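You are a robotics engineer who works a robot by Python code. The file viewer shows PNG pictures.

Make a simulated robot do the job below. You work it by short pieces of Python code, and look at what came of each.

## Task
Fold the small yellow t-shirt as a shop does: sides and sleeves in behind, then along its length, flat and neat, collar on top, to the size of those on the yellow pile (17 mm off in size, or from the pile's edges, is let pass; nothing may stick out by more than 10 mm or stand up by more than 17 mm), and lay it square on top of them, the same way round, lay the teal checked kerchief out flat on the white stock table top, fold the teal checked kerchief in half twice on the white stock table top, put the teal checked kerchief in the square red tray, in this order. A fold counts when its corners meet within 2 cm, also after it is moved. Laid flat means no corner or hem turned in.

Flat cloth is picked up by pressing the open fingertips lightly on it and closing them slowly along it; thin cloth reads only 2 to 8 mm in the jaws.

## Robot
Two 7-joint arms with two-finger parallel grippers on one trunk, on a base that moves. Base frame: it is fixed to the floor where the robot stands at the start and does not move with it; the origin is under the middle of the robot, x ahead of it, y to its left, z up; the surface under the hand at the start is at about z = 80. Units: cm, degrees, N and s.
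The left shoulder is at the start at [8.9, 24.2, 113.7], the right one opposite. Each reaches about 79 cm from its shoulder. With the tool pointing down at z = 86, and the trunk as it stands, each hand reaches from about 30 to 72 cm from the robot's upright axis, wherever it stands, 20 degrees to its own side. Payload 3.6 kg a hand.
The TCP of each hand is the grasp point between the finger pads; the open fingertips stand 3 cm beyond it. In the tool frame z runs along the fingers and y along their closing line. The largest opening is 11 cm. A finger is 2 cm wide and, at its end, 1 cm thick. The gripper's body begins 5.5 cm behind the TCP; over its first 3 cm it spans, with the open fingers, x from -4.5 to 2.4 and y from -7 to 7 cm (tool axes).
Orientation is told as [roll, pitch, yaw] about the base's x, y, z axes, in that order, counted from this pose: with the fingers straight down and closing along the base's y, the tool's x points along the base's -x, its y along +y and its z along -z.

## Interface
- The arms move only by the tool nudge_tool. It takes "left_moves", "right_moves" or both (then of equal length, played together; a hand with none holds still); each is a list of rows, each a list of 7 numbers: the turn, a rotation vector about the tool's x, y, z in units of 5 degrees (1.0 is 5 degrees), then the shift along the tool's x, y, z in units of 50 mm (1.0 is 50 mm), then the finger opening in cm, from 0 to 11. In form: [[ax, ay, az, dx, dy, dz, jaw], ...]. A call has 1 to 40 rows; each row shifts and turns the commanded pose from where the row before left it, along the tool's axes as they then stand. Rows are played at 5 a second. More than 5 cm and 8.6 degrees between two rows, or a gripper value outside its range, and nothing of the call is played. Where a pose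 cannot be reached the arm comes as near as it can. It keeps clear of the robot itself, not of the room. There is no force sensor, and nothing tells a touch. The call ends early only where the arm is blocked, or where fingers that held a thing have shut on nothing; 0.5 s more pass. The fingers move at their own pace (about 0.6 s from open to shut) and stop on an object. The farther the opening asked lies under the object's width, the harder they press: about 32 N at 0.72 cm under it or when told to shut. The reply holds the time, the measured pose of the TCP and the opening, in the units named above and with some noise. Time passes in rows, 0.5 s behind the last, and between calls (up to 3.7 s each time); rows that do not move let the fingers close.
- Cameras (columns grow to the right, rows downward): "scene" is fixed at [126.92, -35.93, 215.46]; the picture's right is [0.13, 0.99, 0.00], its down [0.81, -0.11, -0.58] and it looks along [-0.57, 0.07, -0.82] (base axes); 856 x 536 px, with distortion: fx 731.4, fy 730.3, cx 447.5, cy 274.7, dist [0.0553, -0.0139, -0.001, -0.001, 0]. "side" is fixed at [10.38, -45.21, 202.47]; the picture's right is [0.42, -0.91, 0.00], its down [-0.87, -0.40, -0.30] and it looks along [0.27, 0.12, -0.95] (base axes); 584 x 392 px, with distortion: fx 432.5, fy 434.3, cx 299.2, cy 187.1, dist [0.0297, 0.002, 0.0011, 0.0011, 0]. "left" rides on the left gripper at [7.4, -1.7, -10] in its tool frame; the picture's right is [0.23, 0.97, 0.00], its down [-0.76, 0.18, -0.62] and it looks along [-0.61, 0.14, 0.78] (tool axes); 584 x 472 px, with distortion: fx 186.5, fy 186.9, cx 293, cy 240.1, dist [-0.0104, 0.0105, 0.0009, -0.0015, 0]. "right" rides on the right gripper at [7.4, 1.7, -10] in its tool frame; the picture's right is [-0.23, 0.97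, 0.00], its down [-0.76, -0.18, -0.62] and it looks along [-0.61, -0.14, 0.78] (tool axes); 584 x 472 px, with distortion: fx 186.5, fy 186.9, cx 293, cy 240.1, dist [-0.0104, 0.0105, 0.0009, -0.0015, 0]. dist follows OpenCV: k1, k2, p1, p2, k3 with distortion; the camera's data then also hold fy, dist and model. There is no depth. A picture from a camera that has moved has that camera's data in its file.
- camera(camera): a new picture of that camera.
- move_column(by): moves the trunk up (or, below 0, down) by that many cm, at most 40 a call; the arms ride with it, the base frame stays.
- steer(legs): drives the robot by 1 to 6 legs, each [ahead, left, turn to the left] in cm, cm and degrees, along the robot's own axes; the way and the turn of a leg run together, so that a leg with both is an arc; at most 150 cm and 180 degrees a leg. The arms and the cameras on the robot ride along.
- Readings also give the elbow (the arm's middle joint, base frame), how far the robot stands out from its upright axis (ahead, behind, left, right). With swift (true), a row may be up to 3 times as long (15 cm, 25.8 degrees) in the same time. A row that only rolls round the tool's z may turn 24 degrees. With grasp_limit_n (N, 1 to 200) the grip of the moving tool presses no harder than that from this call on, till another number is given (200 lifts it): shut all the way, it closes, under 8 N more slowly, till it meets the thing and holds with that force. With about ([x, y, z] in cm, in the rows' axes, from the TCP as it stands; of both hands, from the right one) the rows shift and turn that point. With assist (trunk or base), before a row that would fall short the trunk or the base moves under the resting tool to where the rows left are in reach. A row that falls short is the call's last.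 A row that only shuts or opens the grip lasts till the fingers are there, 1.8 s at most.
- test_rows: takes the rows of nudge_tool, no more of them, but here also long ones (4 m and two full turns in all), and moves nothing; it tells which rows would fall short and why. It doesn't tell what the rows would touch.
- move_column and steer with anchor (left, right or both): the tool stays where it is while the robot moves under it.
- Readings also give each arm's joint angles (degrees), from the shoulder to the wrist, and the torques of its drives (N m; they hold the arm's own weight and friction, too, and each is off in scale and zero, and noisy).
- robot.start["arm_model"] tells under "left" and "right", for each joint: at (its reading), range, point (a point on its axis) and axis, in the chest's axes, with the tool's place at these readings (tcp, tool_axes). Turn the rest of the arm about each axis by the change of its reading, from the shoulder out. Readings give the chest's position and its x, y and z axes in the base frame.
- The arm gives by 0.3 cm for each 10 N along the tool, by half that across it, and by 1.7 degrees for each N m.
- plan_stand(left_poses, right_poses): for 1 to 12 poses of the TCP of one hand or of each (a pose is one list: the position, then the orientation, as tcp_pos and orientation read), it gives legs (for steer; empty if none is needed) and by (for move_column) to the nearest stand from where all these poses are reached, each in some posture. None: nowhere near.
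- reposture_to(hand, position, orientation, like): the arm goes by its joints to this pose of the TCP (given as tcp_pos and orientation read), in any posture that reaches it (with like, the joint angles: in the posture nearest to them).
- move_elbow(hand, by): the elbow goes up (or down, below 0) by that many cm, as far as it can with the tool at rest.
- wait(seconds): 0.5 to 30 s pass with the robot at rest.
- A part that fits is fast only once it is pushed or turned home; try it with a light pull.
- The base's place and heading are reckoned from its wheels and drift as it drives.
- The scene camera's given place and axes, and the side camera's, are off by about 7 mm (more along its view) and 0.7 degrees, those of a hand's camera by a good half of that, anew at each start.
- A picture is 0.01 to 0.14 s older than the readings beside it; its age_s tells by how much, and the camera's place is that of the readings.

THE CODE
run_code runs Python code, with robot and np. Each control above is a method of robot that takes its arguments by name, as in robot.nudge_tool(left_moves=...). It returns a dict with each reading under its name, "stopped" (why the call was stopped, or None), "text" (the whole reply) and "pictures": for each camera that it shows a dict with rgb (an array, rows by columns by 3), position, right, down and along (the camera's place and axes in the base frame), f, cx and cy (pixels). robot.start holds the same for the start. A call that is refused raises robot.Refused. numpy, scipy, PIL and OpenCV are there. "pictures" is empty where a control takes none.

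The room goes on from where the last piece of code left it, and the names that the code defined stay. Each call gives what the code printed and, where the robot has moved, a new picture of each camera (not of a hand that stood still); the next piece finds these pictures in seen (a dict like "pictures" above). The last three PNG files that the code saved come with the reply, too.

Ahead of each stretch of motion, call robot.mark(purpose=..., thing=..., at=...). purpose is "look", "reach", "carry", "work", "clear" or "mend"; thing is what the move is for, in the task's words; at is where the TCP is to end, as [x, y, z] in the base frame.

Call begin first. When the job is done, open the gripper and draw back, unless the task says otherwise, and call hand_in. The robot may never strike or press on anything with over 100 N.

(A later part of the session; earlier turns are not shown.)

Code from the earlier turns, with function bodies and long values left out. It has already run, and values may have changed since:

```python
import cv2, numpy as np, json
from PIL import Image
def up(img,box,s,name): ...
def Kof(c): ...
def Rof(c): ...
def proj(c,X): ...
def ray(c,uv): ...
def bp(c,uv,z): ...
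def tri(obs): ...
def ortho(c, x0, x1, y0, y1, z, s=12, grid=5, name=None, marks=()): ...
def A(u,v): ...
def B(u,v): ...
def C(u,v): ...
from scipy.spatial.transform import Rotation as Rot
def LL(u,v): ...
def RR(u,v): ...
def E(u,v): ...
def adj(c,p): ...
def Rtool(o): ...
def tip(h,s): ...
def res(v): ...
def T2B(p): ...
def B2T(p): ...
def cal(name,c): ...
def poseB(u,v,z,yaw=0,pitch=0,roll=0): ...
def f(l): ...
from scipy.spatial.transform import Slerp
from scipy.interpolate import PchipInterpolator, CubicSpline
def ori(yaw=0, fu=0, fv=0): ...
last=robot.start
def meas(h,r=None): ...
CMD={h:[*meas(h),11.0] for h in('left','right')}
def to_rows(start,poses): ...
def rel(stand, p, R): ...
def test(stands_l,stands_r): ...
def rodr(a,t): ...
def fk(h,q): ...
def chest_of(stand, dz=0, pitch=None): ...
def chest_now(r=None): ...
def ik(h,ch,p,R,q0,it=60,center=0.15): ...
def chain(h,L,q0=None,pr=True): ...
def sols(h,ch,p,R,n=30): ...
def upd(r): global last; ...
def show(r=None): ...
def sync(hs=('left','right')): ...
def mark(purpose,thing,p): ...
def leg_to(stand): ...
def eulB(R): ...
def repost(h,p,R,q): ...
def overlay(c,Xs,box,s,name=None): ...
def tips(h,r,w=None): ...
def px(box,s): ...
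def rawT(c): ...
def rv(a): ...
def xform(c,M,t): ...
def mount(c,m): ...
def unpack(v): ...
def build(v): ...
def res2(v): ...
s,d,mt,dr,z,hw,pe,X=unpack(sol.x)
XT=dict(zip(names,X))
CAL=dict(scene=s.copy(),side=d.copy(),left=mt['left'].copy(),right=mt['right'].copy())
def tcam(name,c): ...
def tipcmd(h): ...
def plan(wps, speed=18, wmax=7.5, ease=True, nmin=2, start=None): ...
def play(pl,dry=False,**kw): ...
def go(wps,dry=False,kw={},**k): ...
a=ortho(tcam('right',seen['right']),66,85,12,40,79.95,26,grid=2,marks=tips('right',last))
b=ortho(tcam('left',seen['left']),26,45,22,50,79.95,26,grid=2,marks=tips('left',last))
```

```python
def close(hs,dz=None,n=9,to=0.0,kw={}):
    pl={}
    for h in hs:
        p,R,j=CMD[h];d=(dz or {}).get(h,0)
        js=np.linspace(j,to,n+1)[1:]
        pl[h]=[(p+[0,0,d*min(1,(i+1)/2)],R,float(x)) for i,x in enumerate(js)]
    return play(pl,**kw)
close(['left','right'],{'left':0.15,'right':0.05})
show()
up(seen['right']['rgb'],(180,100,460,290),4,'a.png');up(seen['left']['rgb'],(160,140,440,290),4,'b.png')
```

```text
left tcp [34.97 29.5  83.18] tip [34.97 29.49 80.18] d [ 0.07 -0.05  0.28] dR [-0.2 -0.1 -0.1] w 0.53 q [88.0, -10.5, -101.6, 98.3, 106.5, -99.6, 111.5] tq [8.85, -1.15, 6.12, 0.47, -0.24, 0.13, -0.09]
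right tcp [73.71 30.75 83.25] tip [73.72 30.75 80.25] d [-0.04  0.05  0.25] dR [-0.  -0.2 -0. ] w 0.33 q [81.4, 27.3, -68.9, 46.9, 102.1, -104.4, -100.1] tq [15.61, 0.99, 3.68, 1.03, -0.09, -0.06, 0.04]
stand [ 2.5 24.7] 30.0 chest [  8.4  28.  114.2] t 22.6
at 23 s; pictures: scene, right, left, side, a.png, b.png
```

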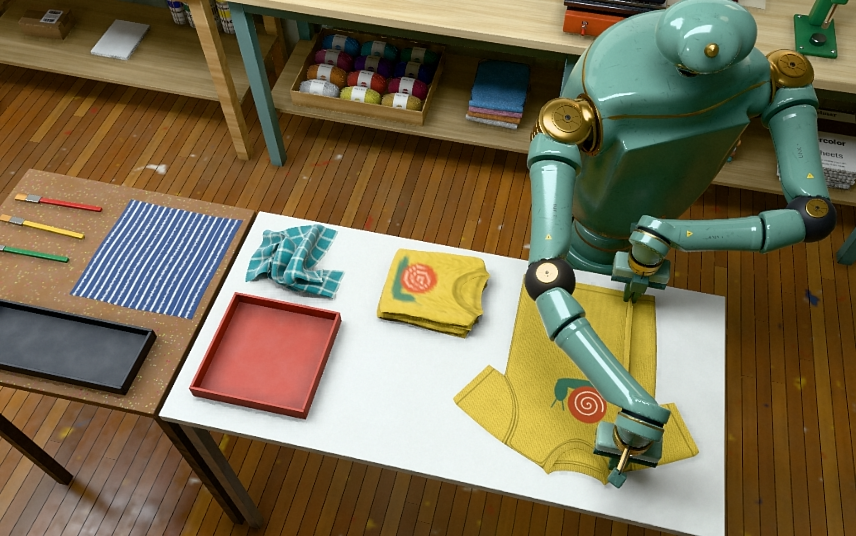

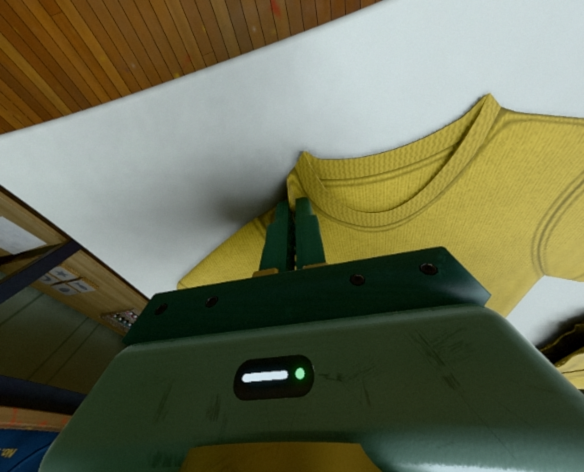

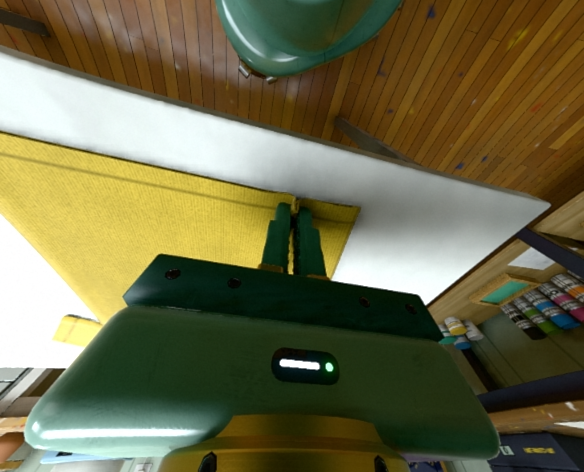

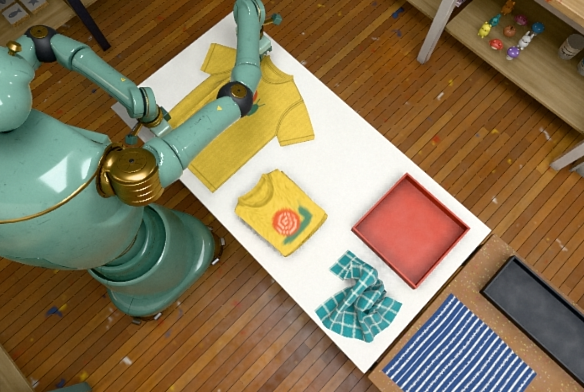

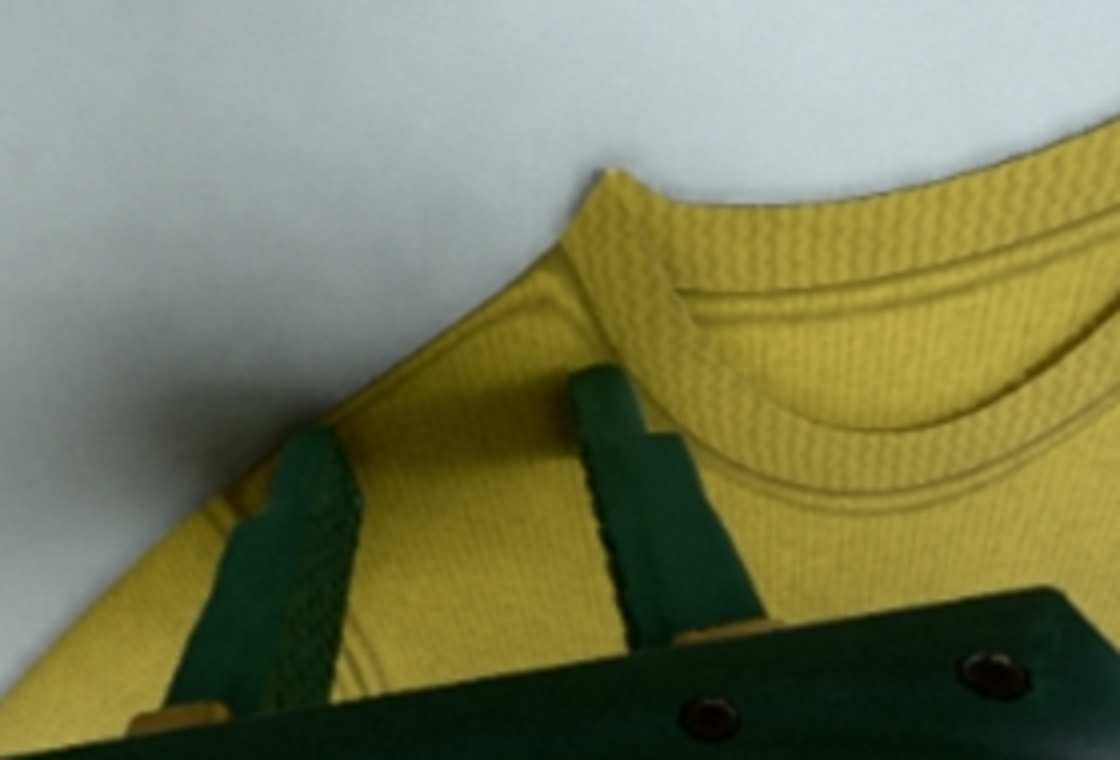

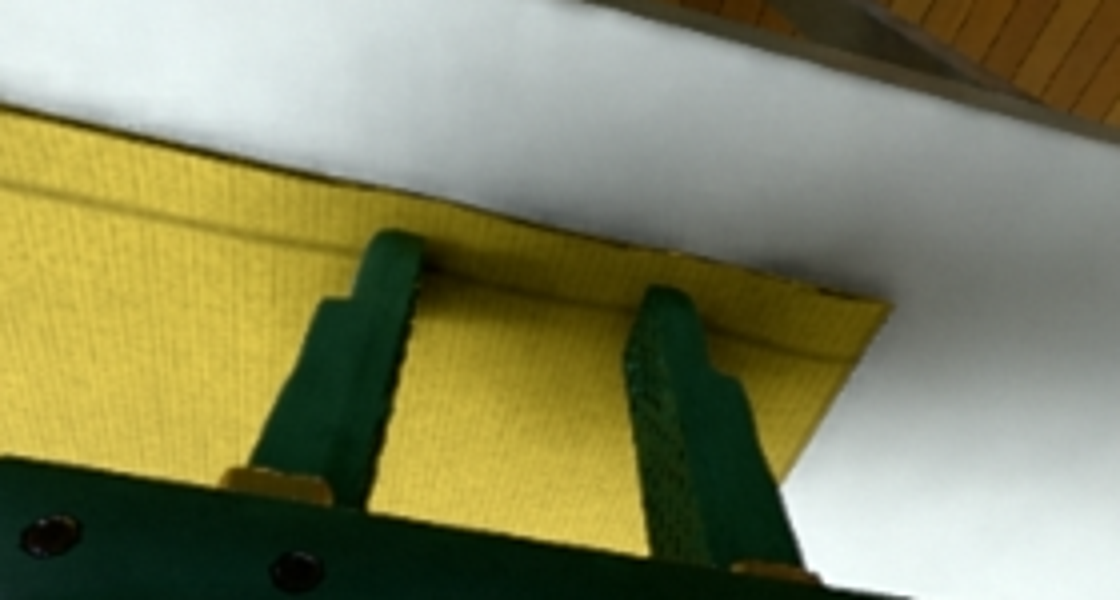

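```python
print(list(last['pictures']))
up(seen['right']['rgb'],(220,130,380,260),7,'a.png');up(seen['left']['rgb'],(220,170,380,270),7,'b.png')
def bar(c,ang,z,L,tilt=0):
    # two pinches on a line turned by ang (0: along +u, right hand far); tilt: fingers lean to the side the flap hangs on
    e=np.array([np.cos(np.radians(ang)),np.sin(np.radians(ang)),0]);n=np.array([-e[1],e[0]])
    c=np.array([c[0],c[1],z])
    return (c-e*L/2,ori(ang,tilt*n[0],tilt*n[1])),(c+e*L/2,ori(180+ang,tilt*n[0],tilt*n[1]))
pl_,pr_=tipcmd('left'),tipcmd('right');L0=np.linalg.norm((pr_-pl_)[:2]);print(pl_,pr_,L0)
W=[bar((54.3,29.5),1.5,86,L0+.2),bar((54,30),-3,96,L0+.4),bar((53,36),-22,108,L0+.4,8),bar((52,42),-45,117,L0+.4,20)]
c1=chest_now()
ql=chain('left',[(c1,w[0][0]-3*w[0][1][:,2],w[0][1]) for w in W]);qr=chain('right',[(c1,w[1][0]-3*w[1][1][:,2],w[1][1]) for w in W])
c2=chest_of((2,26,0))
W2=[bar((66,16),-75,117,L0,20),bar((77,25),-90,116,L0,42),bar((56,25),-90,97,L0,30),bar((36.5,25),-90,81,L0,15)]
chain('left',[(c2,w[0][0]-3*w[0][1][:,2],w[0][1]) for w in W2],ql[-1][0]);chain('right',[(c2,w[1][0]-3*w[1][1][:,2],w[1][1]) for w in W2],qr[-1][0]);
go({'left':[w[0] for w in W],'right':[w[1] for w in W]},dry=True)
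```

```text
[]
[34.9  29.55 79.9 ] [73.75 30.7  80.  ] 38.86701686520333
left [35. 29. 89.] [  92.  -11.  -95.  101.  116. -108.  118.] err 0.0 mg 12 elb [ 28.  57. 109.]
left [34. 31. 99.] [ 110.   -7.  -89.  105.  132. -107.  113.] err 0.0 mg 16 elb [ 28.  59. 118.]
left [ 35.  43. 111.] [ 131.   11.  -88.  108.  152. -115.   83.] err 0.0 mg 12 elb [ 20.  66. 129.]
left [ 37.  55. 120.] [ 139.   25.  -90.  102.  150. -123.   44.] err 0.0 mg 14 elb [ 13.  71. 132.]
right [74. 30. 89.] [  85.   30.  -66.   52.  107. -115.  -95.] err 0.0 mg 49 elb [ 53.  10. 107.]
right [74. 29. 99.] [  96.   33.  -69.   56.  122. -128.  -80.] err 0.0 mg 36 elb [ 53.   9. 112.]
right [ 71.  28. 111.] [ 111.   40.  -77.   66.  138. -131.  -53.] err 0.0 mg 26 elb [ 53.   5. 119.]
right [ 65.  27. 120.] [ 124.   49.  -79.   87.  140. -125.  -21.] err 0.0 mg 24 elb [ 51.  -0. 123.]
left [ 60.  35. 120.] [ 128.   15.  -86.   71.  138. -128.   26.] err 0.0 mg 26 elb [ 38.  55. 128.]
left [ 75.  44. 118.] [ 109.   20.  -65.   59.   88. -100.  -25.] err 0.0 mg 43 elb [ 40.  58. 119.]
left [ 54.  44. 100.] [  93.   46.  -75.  121.   96. -111.   17.] err 0.0 mg 23 elb [ 34.  71. 111.]
left [36. 44. 84.] [  70.   53.  -89.  144.   82. -112.   37.] err 0.5 mg 0 elb [ 29.  73. 103.]
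right [ 70.  -3. 120.] [ 118.   24.  -68.   39.  121. -125.  -47.] err 0.0 mg 37 elb [ 39.  -8. 124.]
right [ 75.   6. 118.] [111.  23. -68.  60.  90. -98. -27.] err 0.0 mg 46 elb [ 40.  -8. 120.]
right [ 54.   6. 100.] [  94.   50.  -77.  121.   96. -107.   13.] err 0.0 mg 23 elb [ 33. -20. 112.]
right [36.  6. 84.] [  70.   58.  -89.  144.   79. -108.   32.] err 1.1 mg 0 elb [ 27. -23. 104.]
16 rows: every row is in reach
at 24 s; pictures: scene, side, a.png, b.png
```

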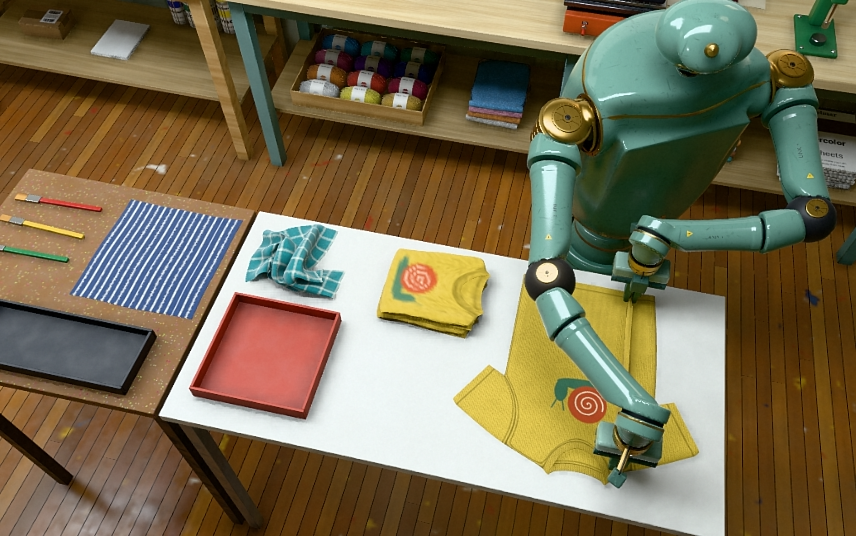

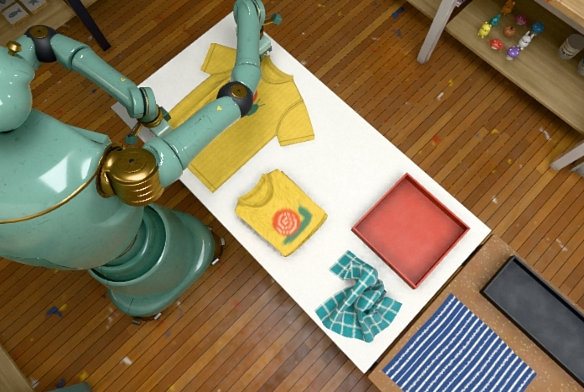

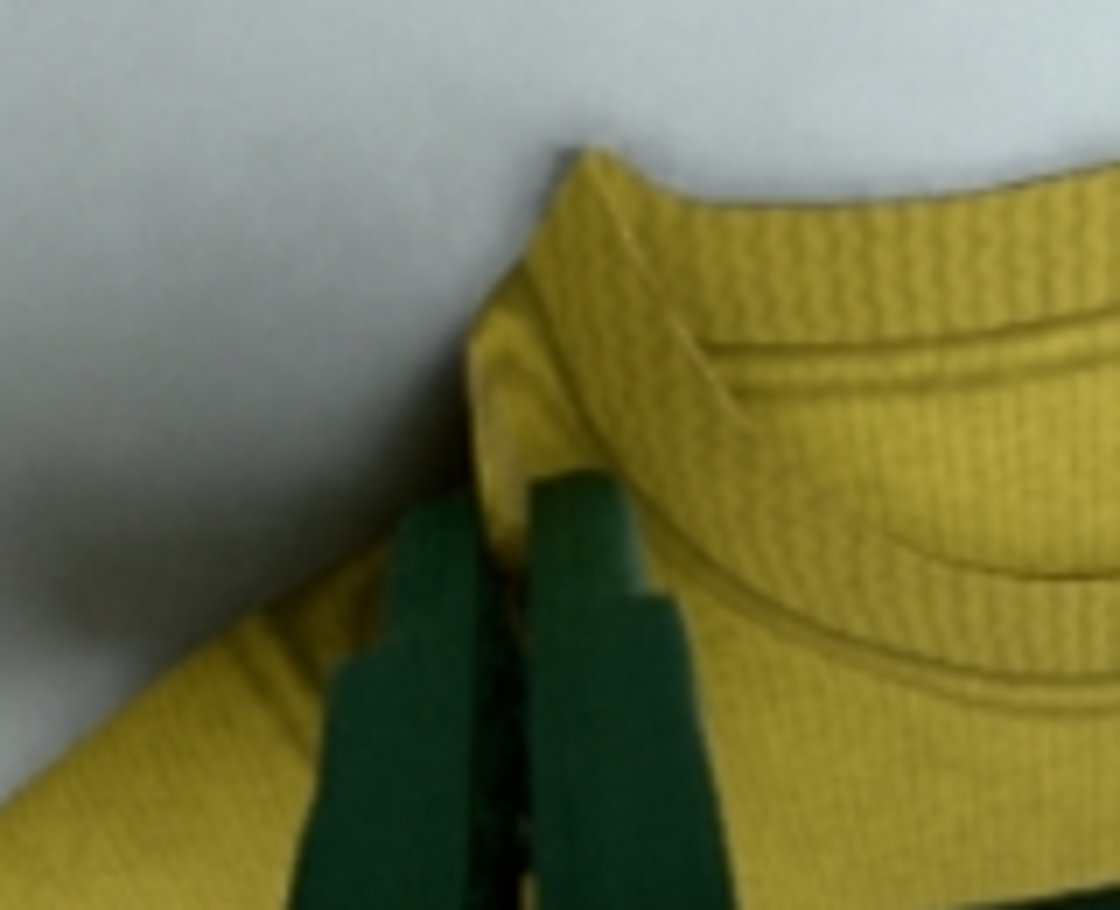

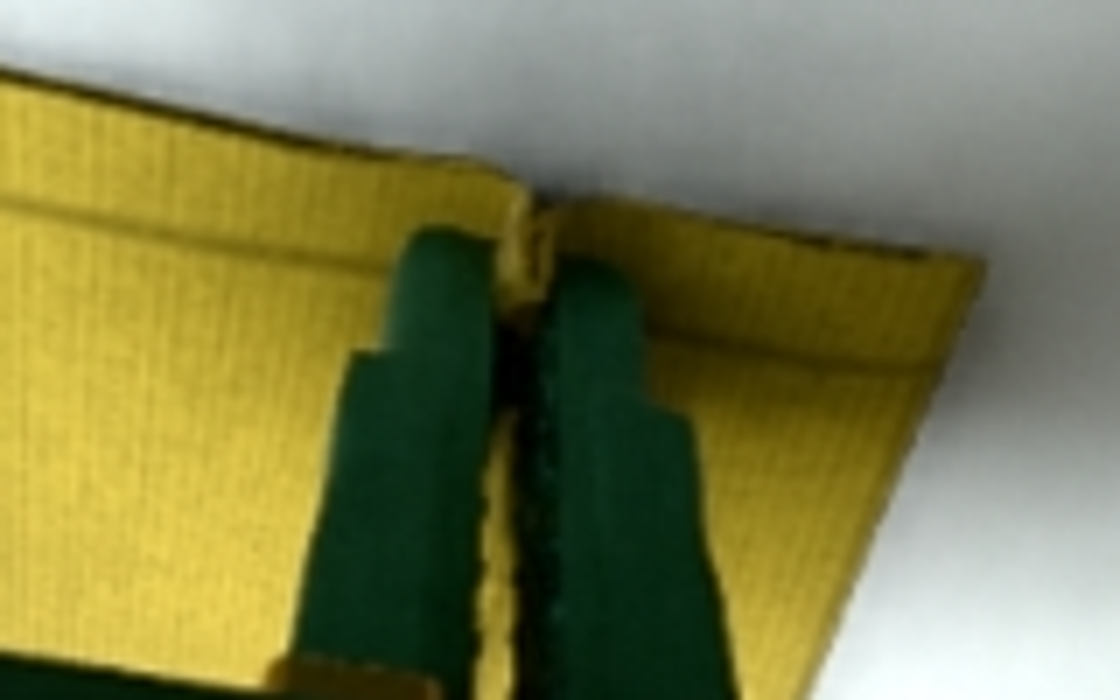

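```python
mark('work','small yellow t-shirt',(35,31,99))
W=[bar((54.3,29.5),1.5,86,L0+.2),bar((54,30),-3,96,L0+.4)]
go({'left':[w[0] for w in W],'right':[w[1] for w in W]},speed=12);show()
```

```text
left tcp [34.48 30.93 98.99] tip [34.48 30.93 95.99] d [ 0.09 -0.1  -0.01] dR [0. 0. 0.] w 0.46 q [108.5, -7.4, -87.4, 105.0, 132.6, -109.2, 114.8] tq [10.86, 1.82, 8.56, -0.9, 0.22, 0.03, -0.13]
right tcp [73.65 28.97 98.97] tip [73.64 28.96 95.97] d [ 0.04 -0.   -0.03] dR [-0.2  0.1  0.2] w 0.33 q [97.1, 33.9, -71.4, 56.8, 123.5, -127.6, -80.6] tq [17.54, 0.35, 5.48, 1.04, -0.19, -0.01, 0.08]
stand [ 2.5 24.7] 30.0 chest [  8.6  28.1 114.1] t 26.7
at 27 s; pictures: scene, right, left, side
```

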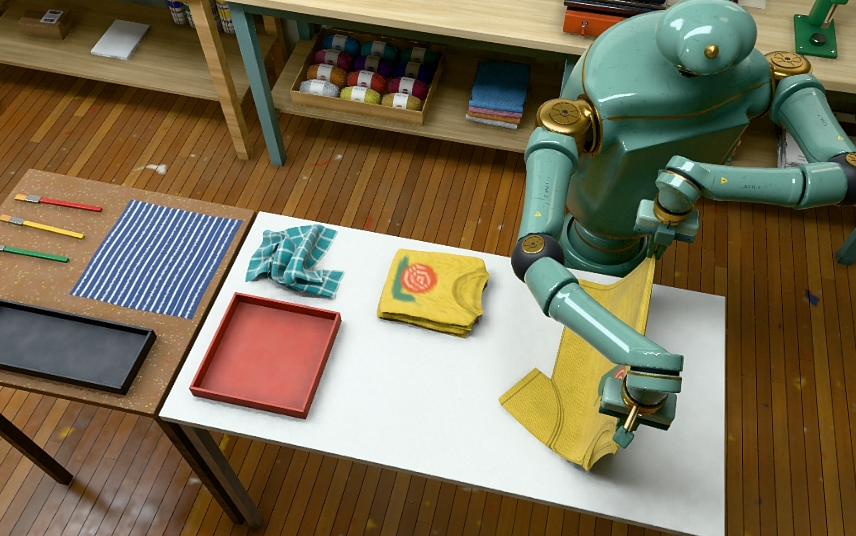

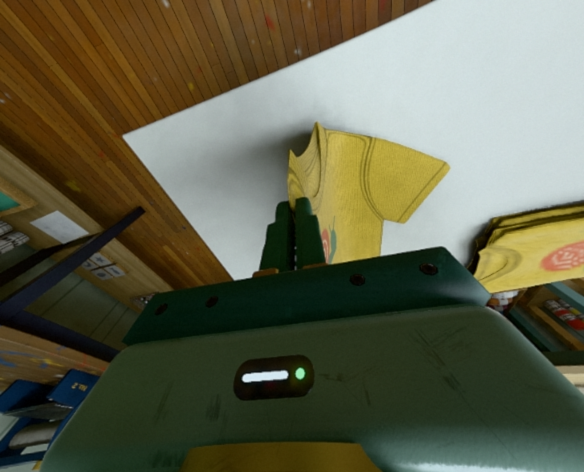

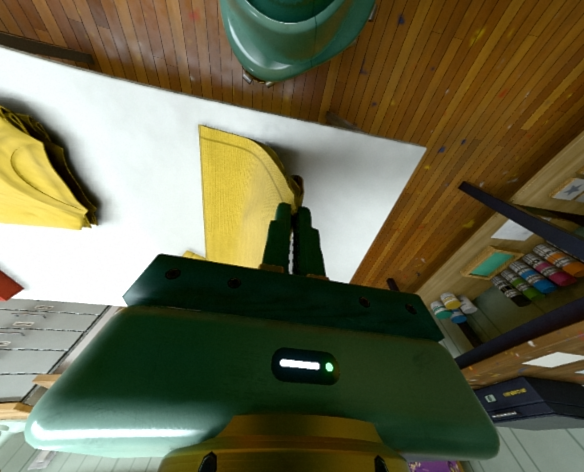

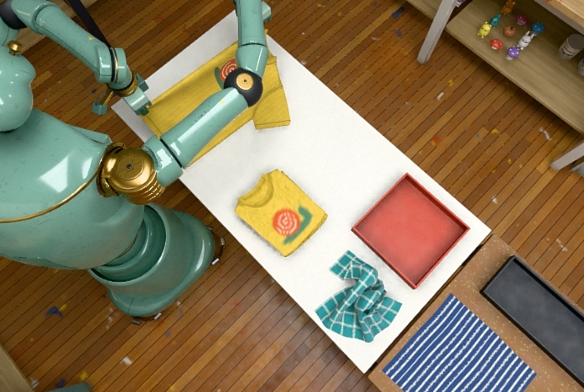

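```python
def tw(ch,w): return (ch,np.array(w[0])-3*w[1][:,2],w[1])
for S2 in[(1,28,0),(0,30,0),(2,30,0)]:
    c2=chest_of(S2);print(S2)
    w=bar((37,26),-90,81,L0,8)
    chain('left',[tw(c2,w[0]),tw(c2,((59,46,80),ori(-90)))],[70,53,-89,140,82,-112,37])
    chain('right',[tw(c2,w[1]),tw(c2,((66,17,80),ori(90)))],[70,53,-89,140,82,-112,37])
```

```text
(1, 28, 0)
left [37. 45. 84.] [  73.   50.  -86.  137.   93. -110.   32.] err 0.0 mg 7 elb [ 30.  74. 103.]
left [59. 46. 83.] [  79.   28.  -76.   75.  105. -108.  -11.] err 0.0 mg 51 elb [ 37.  64. 104.]
right [37.  7. 84.] [  71.   58.  -83.  139.   91. -106.   23.] err 0.0 mg 5 elb [ 26. -21. 105.]
right [66. 17. 83.] [  84.    3.  -71.   35.   98. -104.  -28.] err 0.0 mg 26 elb [ 40.   5. 105.]
(0, 30, 0)
left [37. 45. 84.] [  75.   45.  -87.  134.   94. -111.   34.] err 0.0 mg 10 elb [ 30.  74. 103.]
left [59. 46. 83.] [  80.   24.  -75.   71.  104. -108.  -11.] err 0.0 mg 47 elb [ 37.  64. 104.]
right [37.  7. 84.] [  70.   62.  -81.  137.   91. -103.   17.] err 0.0 mg 7 elb [ 24. -20. 105.]
right [66. 17. 83.] [  85.    2.  -70.   29.   97. -102.  -33.] err 0.0 mg 25 elb [ 39.   7. 106.]
(2, 30, 0)
left [37. 45. 84.] [  74.   45.  -88.  138.   93. -113.   38.] err 0.0 mg 6 elb [ 32.  74. 103.]
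left [59. 46. 83.] [  79.   27.  -76.   78.  105. -108.   -7.] err 0.0 mg 50 elb [ 38.  66. 103.]
right [37.  7. 84.] [  69.   64.  -82.  141.   89. -104.   20.] err 0.0 mg 3 elb [ 25. -21. 105.]
right [66. 17. 83.] [  82.   10.  -72.   45.  100. -106.  -23.] err 0.0 mg 33 elb [ 41.   3. 105.]
at 27 s; pictures: none, as the robot has not moved
```

```python
W=[bar((53,36),-22,108,L0+.4,8),bar((52,42),-45,117,L0+.4,20)]
mark('work','small yellow t-shirt',W[-1][0][0]+[0,0,3])
go({'left':[w[0] for w in W],'right':[w[1] for w in W]},speed=16);show()
mark('work','small yellow t-shirt',(46,39,120))
upd(robot.steer(legs=[leg_to((1,29,0))]));sync();show()
```

```text
left tcp [ 37.42  55.09 119.83] tip [ 38.15  55.82 117.01] d [ 0.03 -0.06  0.01] dR [ 0. -0.  0.] w 0.46 q [132.3, 24.7, -81.4, 102.6, 152.5, -133.9, 53.6] tq [12.32, 2.66, 6.95, -2.91, -0.19, -0.43, -0.11]
right tcp [ 65.2   27.43 119.77] tip [ 65.92  28.16 116.95] d [ 0.05  0.04 -0.05] dR [0.1 0.1 0.1] w 0.33 q [123.8, 48.9, -78.3, 87.3, 140.3, -126.1, -19.9] tq [13.31, -2.71, 6.23, -2.13, -0.44, -0.2, 0.07]
stand [ 2.5 24.7] 30.0 chest [  8.6  28.1 114.1] t 30.5
left tcp [ 46.49  38.01 119.84] tip [ 47.49  38.27 117.02] d [0. 0. 0.] dR [0. 0. 0.] w 0.46 q [132.4, 24.7, -81.4, 102.6, 152.5, -133.9, 53.6] tq [11.74, 2.22, 6.86, -3.06, -0.37, -0.52, -0.08]
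right tcp [ 56.8    0.15 119.79] tip [ 57.79   0.42 116.97] d [0. 0. 0.] dR [0. 0. 0.] w 0.36 q [123.8, 48.9, -78.3, 87.3, 140.2, -126.1, -19.9] tq [13.64, -2.21, 6.27, -1.84, -0.53, -0.13, 0.07]
stand [ 1.  28.9] -0.1 chest [  8.   28.9 114.1] t 32.6
at 33 s; pictures: scene, right, left, side
```

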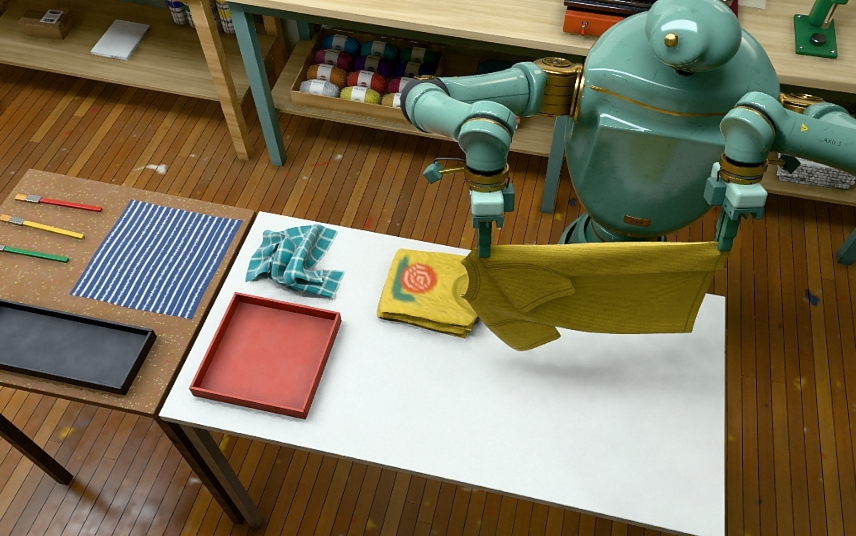

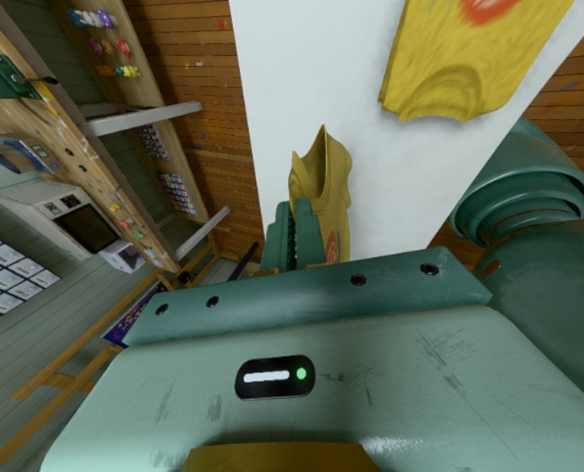

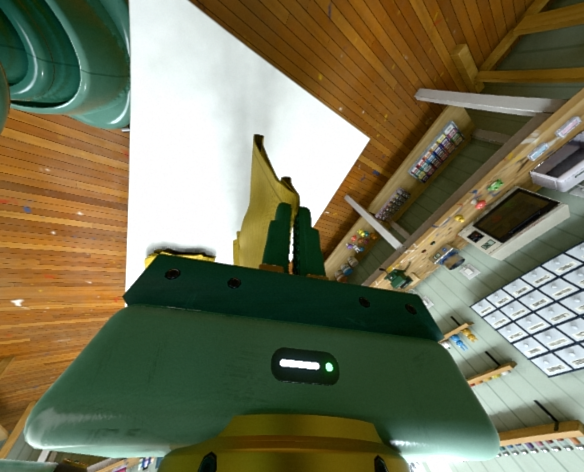

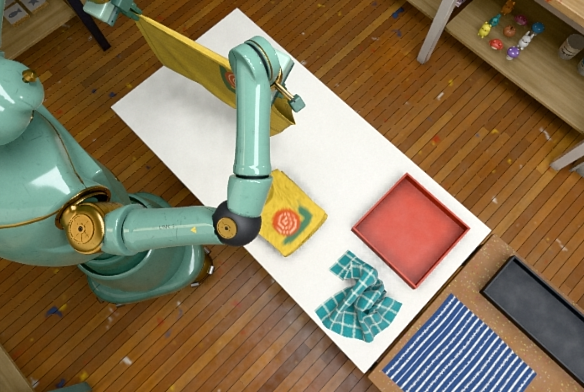

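```python
Lh=L0+.4
W=[bar((66,24),-85,117,Lh,32),bar((76,26.9),-90,116,Lh,40),bar((72,26.9),-90,112,Lh,38),bar((56,26.9),-90,97,Lh,28),bar((42,26.9),-90,84.2,Lh,16),bar((38,26.9),-90,81.5,Lh,12)]
pl=plan({'left':[w[0] for w in W],'right':[w[1] for w in W]},speed=15)
play(pl,dry=True)
```

```text
30 rows: every row is in reach
at 37 s; pictures: scene, side
```

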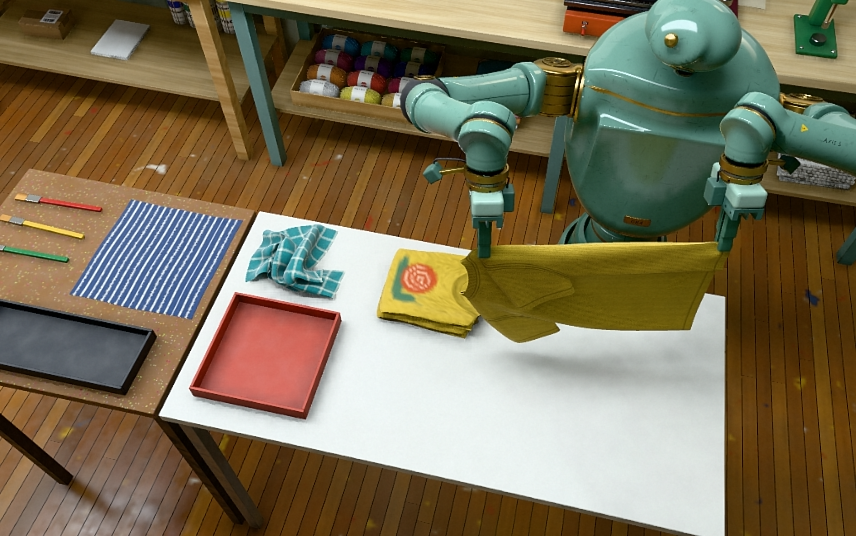

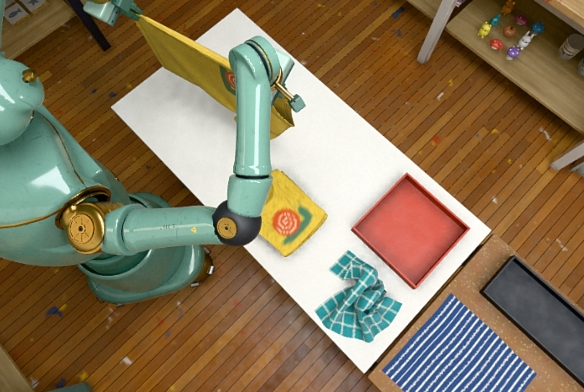

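```python
mark('work','small yellow t-shirt',(37.4,46.5,84.4))
play(pl);show()
def views(x0,x1,y0,y1,z,s=12,cams_=('scene','side'),grid=5,name='a.png',marks=(),fresh=True,vert=False):
    ims=[]
    for c in cams_:
        pic=robot.camera(camera=c)['pictures'][c] if fresh else seen[c]
        PIC[c]=pic
        ims.append(ortho(tcam(c,pic),x0,x1,y0,y1,z,s,grid,marks=marks))
    Image.fromarray(np.vstack(ims) if vert else np.hstack(ims)).save(name)
PIC={}
views(27,80,-8,54,80.2,12)
```

```text
left tcp [37.36 46.52 84.39] tip [37.98 46.52 81.45] d [-0.01 -0.02 -0.04] dR [ 0.1  0.2 -0.1] w 0.46 q [60.4, 48.5, -72.8, 138.7, 91.5, -121.4, 33.4] tq [8.41, 3.76, 5.94, 2.92, -0.09, -0.24, -0.12]
right tcp [37.43  7.27 84.38] tip [38.06  7.26 81.45] d [ 0.05  0.   -0.05] dR [-0.1 -0.2  0. ] w 0.36 q [82.4, 59.5, -96.9, 140.4, 84.0, -98.2, 24.7] tq [9.52, 1.27, 5.0, 1.29, -0.02, -0.45, 0.04]
stand [ 1.  28.9] -0.1 chest [  8.   29.  114.2] t 43.3
at 44 s; pictures: scene, right, left, side, a.png
```

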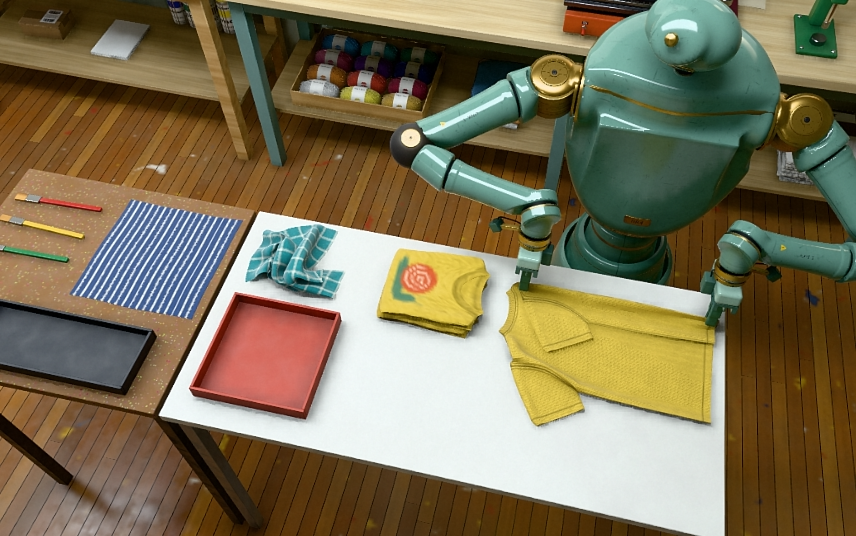

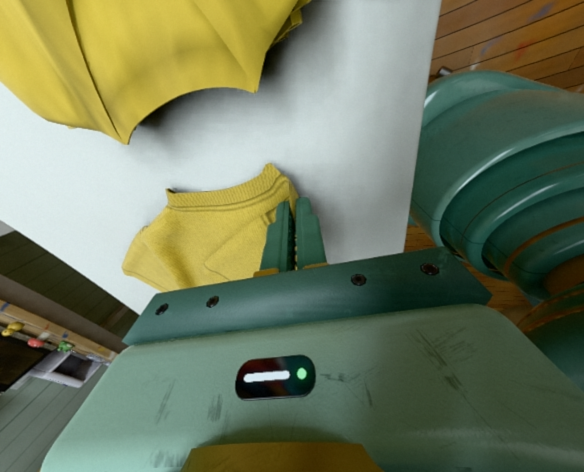

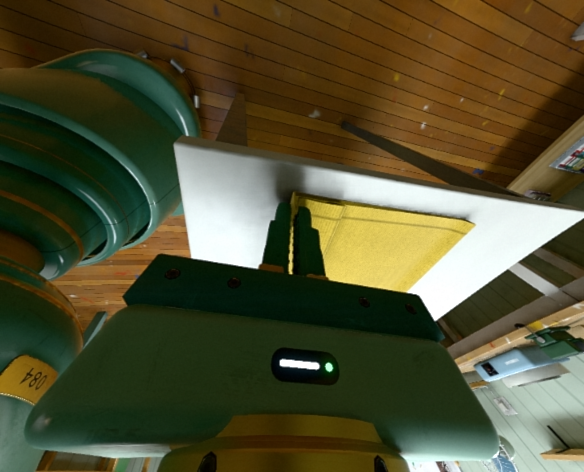

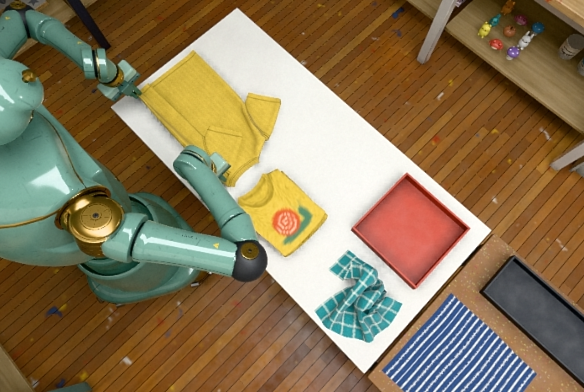

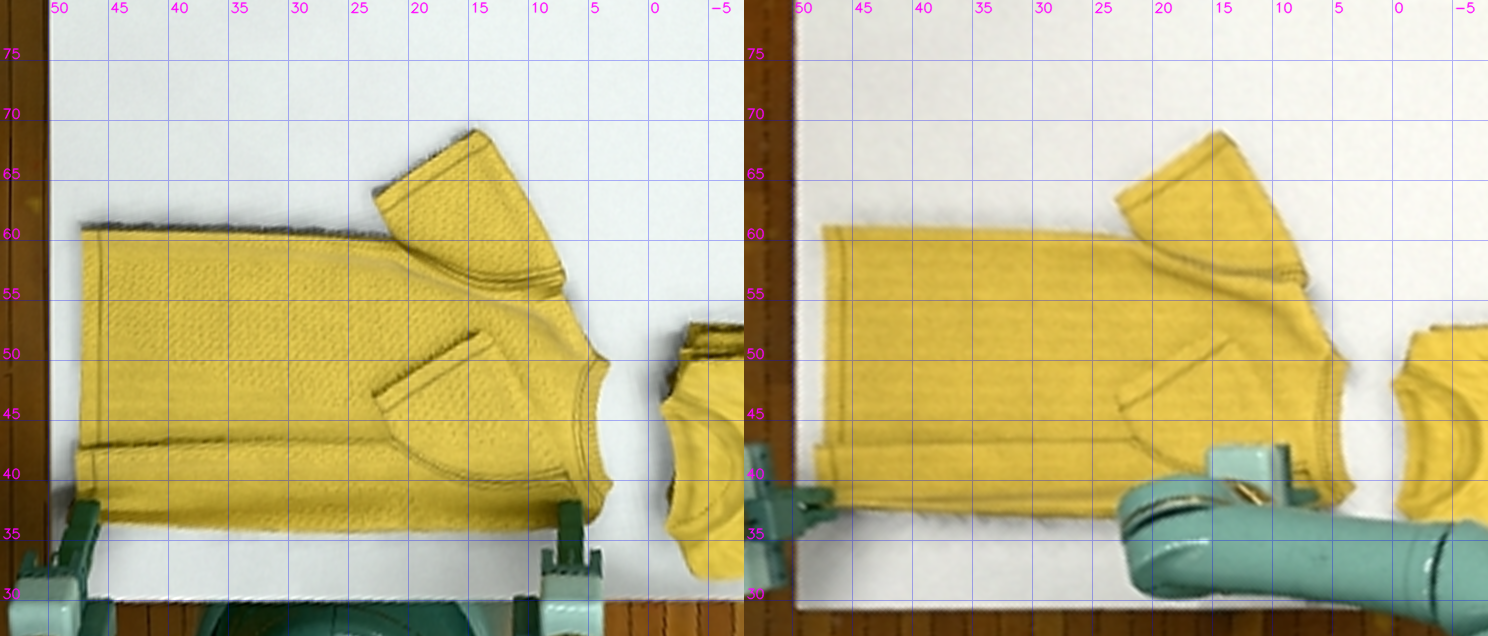

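```python
w=bar((37.3,26.9),-90,80.9,Lh-.2,12)
go({'left':[w[0]],'right':[w[1]]},speed=4)
mark('clear','small yellow t-shirt',(36,46.4,88))
go({'left':[((37.0,46.4,81.2),None,3.6)],'right':[((37.0,7.4,81.2),None,3.6)]},nmin=3,ease=False)
mark('reach','small yellow t-shirt',(58,45.5,90))
go({'left':[((36.4,46.4,85),None,3.6),((44,46,89.5),ori(-90,6),3.4),((58,45.5,87),ori(-90),3.2)],
    'right':[((36.4,7.4,85),None,3.6),((46,10,90),ori(90,6),3.4),((64.5,15.5,87),ori(90),3.2)]},speed=18)
show()
views(28,76,-4,52,80.3,13,cams_=('scene','side'),name='a.png',grid=2)
views(28,76,-4,52,80.3,13,cams_=('left','right'),name='b.png',grid=2)
```

```text
clock: 48.8
left_tcp_pos: [49.55, 31.45, 87.7]
left_orientation: [11.8, 0.1, -109.9]
left_grip_width: 3.56
left_joint angles: [67.1, 48.9, -74.1, 143.7, 100.8, -125.7, 41.5]
left_joint torques: [9.02, 2.42, 6.34, 2.18, -0.11, -0.22, -0.03]
left_elbow: [52.7, 60.51, 101.9]
right_tcp_pos: [36.57, -5.25, 85.68]
right_orientation: [-12.2, 0.2, 70.2]
right_grip_width: 3.56
right_joint angles: [83.9, 59.9, -96.7, 143.8, 86.5, -101.0, 28.1]
right_joint torques: [9.33, 0.63, 5.23, 1.71, -0.16, -0.17, 0.06]
right_elbow: [18.59, -28.69, 108.19]
right hand out of reach, approached as far as the arm can: row 2 (row 2: joint 4 at its end (1 is at the shoulder); short by 2.1 cm and 0.0 degrees)
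left joints allow a turn about the tool's z of: [0.0, 0.0]
right joints allow a turn about the tool's z of: [140.0, -200.0]
trunk travel left (down, up): [-25.4, 50.9]
robot x, y, heading: [10.73, 26.89, -19.9]
stands out: [40.0, 33.0, 53.0, 56.0]
chest position: [17.33, 24.52, 114.16]
chest axes: [[0.924, -0.331, -0.1913], [0.3373, 0.9414, 0.0], [0.1801, -0.0646, 0.9815]]
left tcp [35.97 46.38 87.7 ] tip [36.58 46.38 84.76] d [-22.03   0.88  -2.3 ] dR [  0.1 -11.8  -0.1] w 3.56 q [67.1, 48.9, -74.1, 143.7, 100.8, -125.7, 41.5] tq [9.02, 2.42, 6.34, 2.18, -0.11, -0.22, -0.03]
right tcp [36.19  7.45 85.68] tip [36.82  7.44 82.75] d [-28.31  -8.05  -4.32] dR [ -0.2 -12.2   0. ] w 3.56 q [83.9, 59.9, -96.7, 143.8, 86.5, -101.0, 28.1] tq [9.33, 0.63, 5.23, 1.71, -0.16, -0.17, 0.06]
stand [ 1.  28.9] -0.1 chest [  8.   28.9 114.2] t 48.8
at 49 s; pictures: scene, right, left, side, a.png, b.png
```

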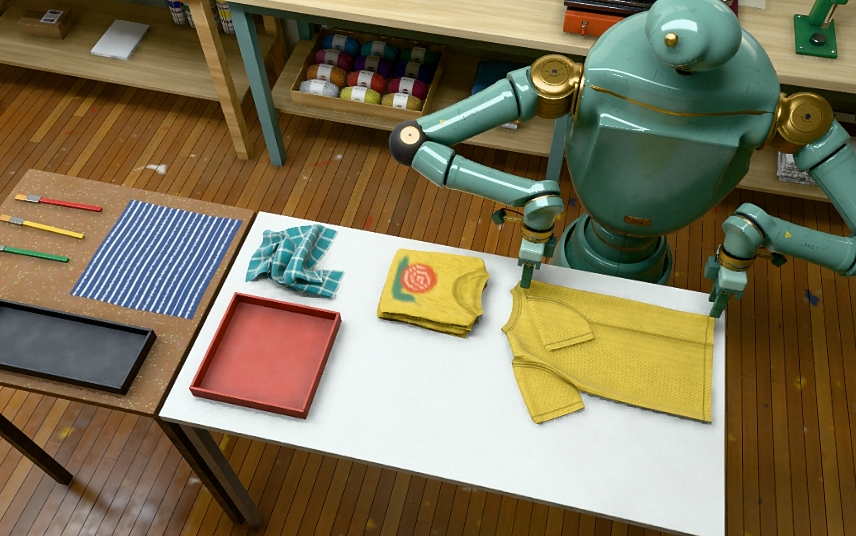

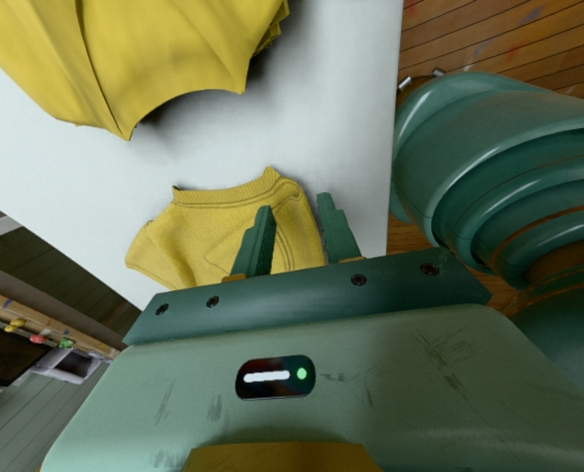

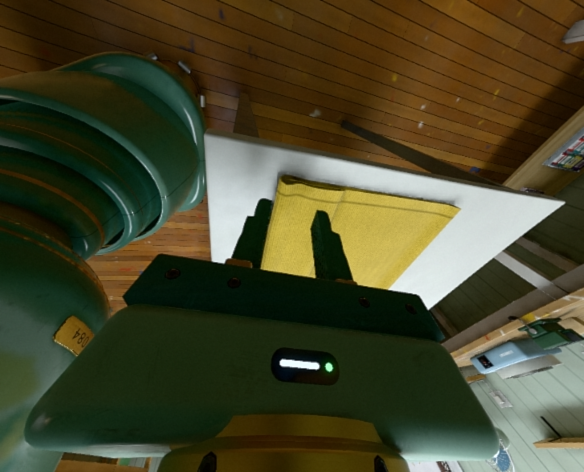

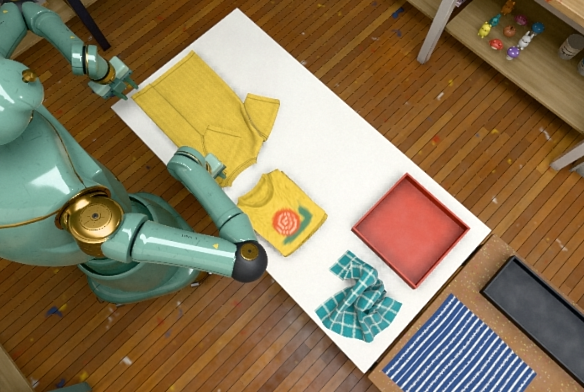

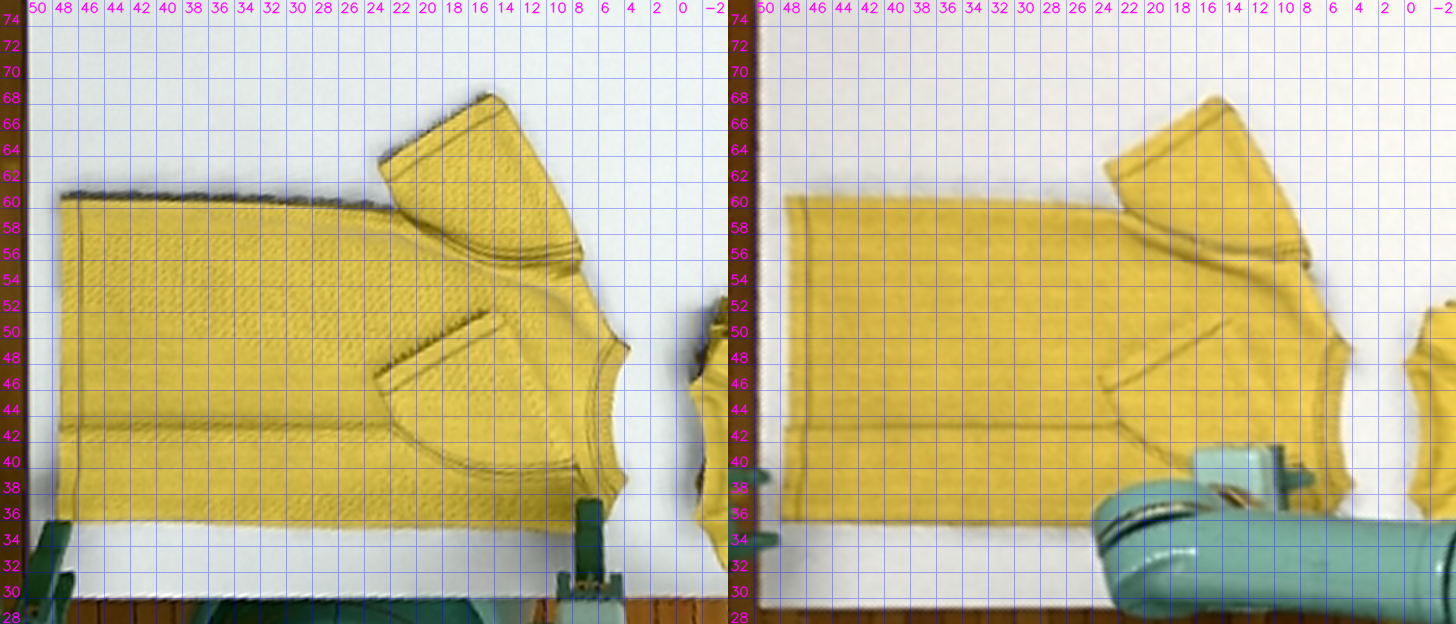

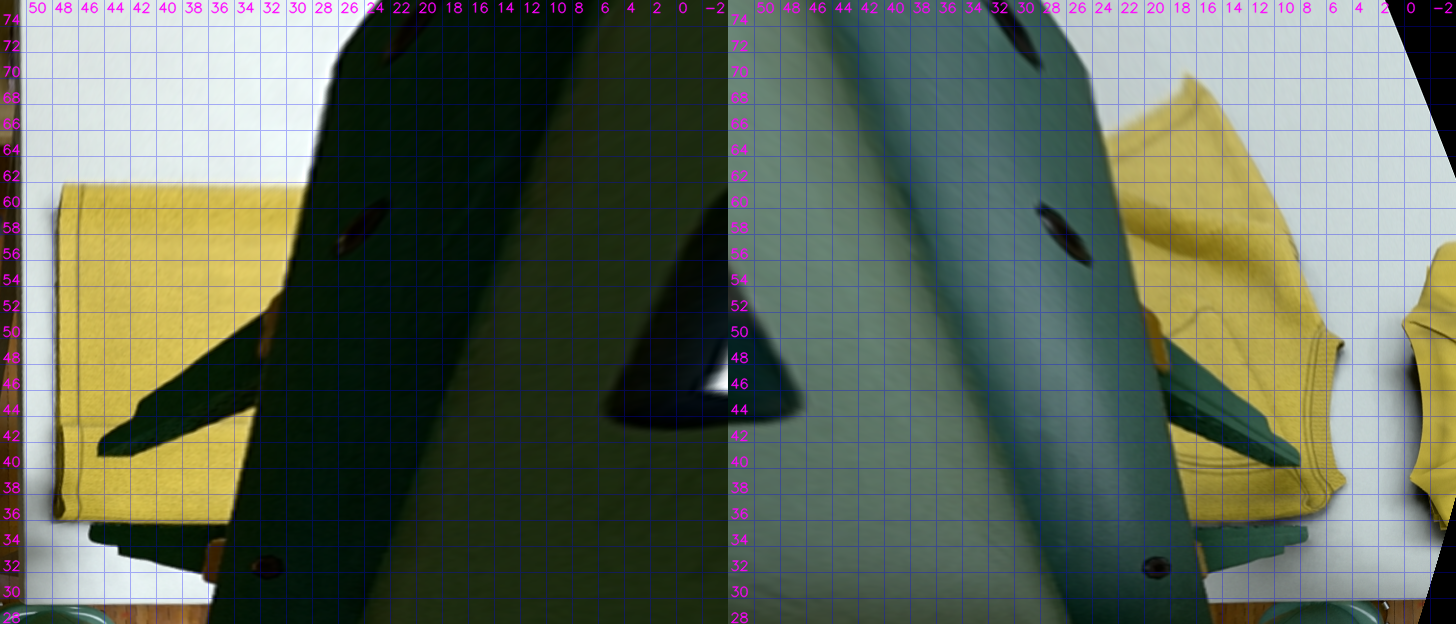

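```python
sync();CMD['left'][2]=CMD['right'][2]=3.6
_play=play
def play(pl,dry=False,**kw):
    r=_play(pl,dry,**kw)
    if r is not None and (r['stopped'] or 'short' in r['text']): sync(list(pl))
    return r
mark('reach','small yellow t-shirt',(58.5,45.3,88))
pl=plan({'left':[((40,46.3,87),ori(-90,8),3.5),((48,46,89),ori(-90,3),3.4),((58.5,45.3,85),ori(-90),3.2)],
    'right':[((40,8,85),ori(90,8),3.5),((51,11,89.5),ori(90,3),3.4),((65.3,15.7,85),ori(90),3.2)]},speed=18)
play(pl);show()
a=ortho(tcam('left',robot.camera(camera='left')['pictures']['left']),48,72,34,52,80.3,30,2,marks=tips('left',last))
b=ortho(tcam('right',robot.camera(camera='right')['pictures']['right']),48,72,0,28,80.3,30,2,marks=tips('right',last))
Image.fromarray(np.hstack([a,b])).save('a.png')
```

```text
left tcp [58.24 45.38 88.16] tip [58.26 45.39 85.16] d [-0.26  0.08  0.16] dR [ 0.2 -0.3  0.1] w 3.27 q [76.0, 26.0, -62.3, 81.6, 109.5, -126.6, 2.3] tq [15.4, 2.09, 7.27, 3.24, -0.06, 0.05, -0.09]
right tcp [65.29 15.64 87.87] tip [65.27 15.66 84.87] d [-0.01 -0.06 -0.13] dR [0.3 0.4 0.2] w 3.23 q [91.7, 13.0, -84.4, 50.0, 114.5, -105.2, -20.2] tq [18.2, -0.3, 4.94, 0.39, -0.07, -0.03, 0.09]
stand [ 1.  28.9] -0.1 chest [  8.   28.9 114.1] t 51.5
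at 51 s; pictures: scene, right, left, side, a.png
```

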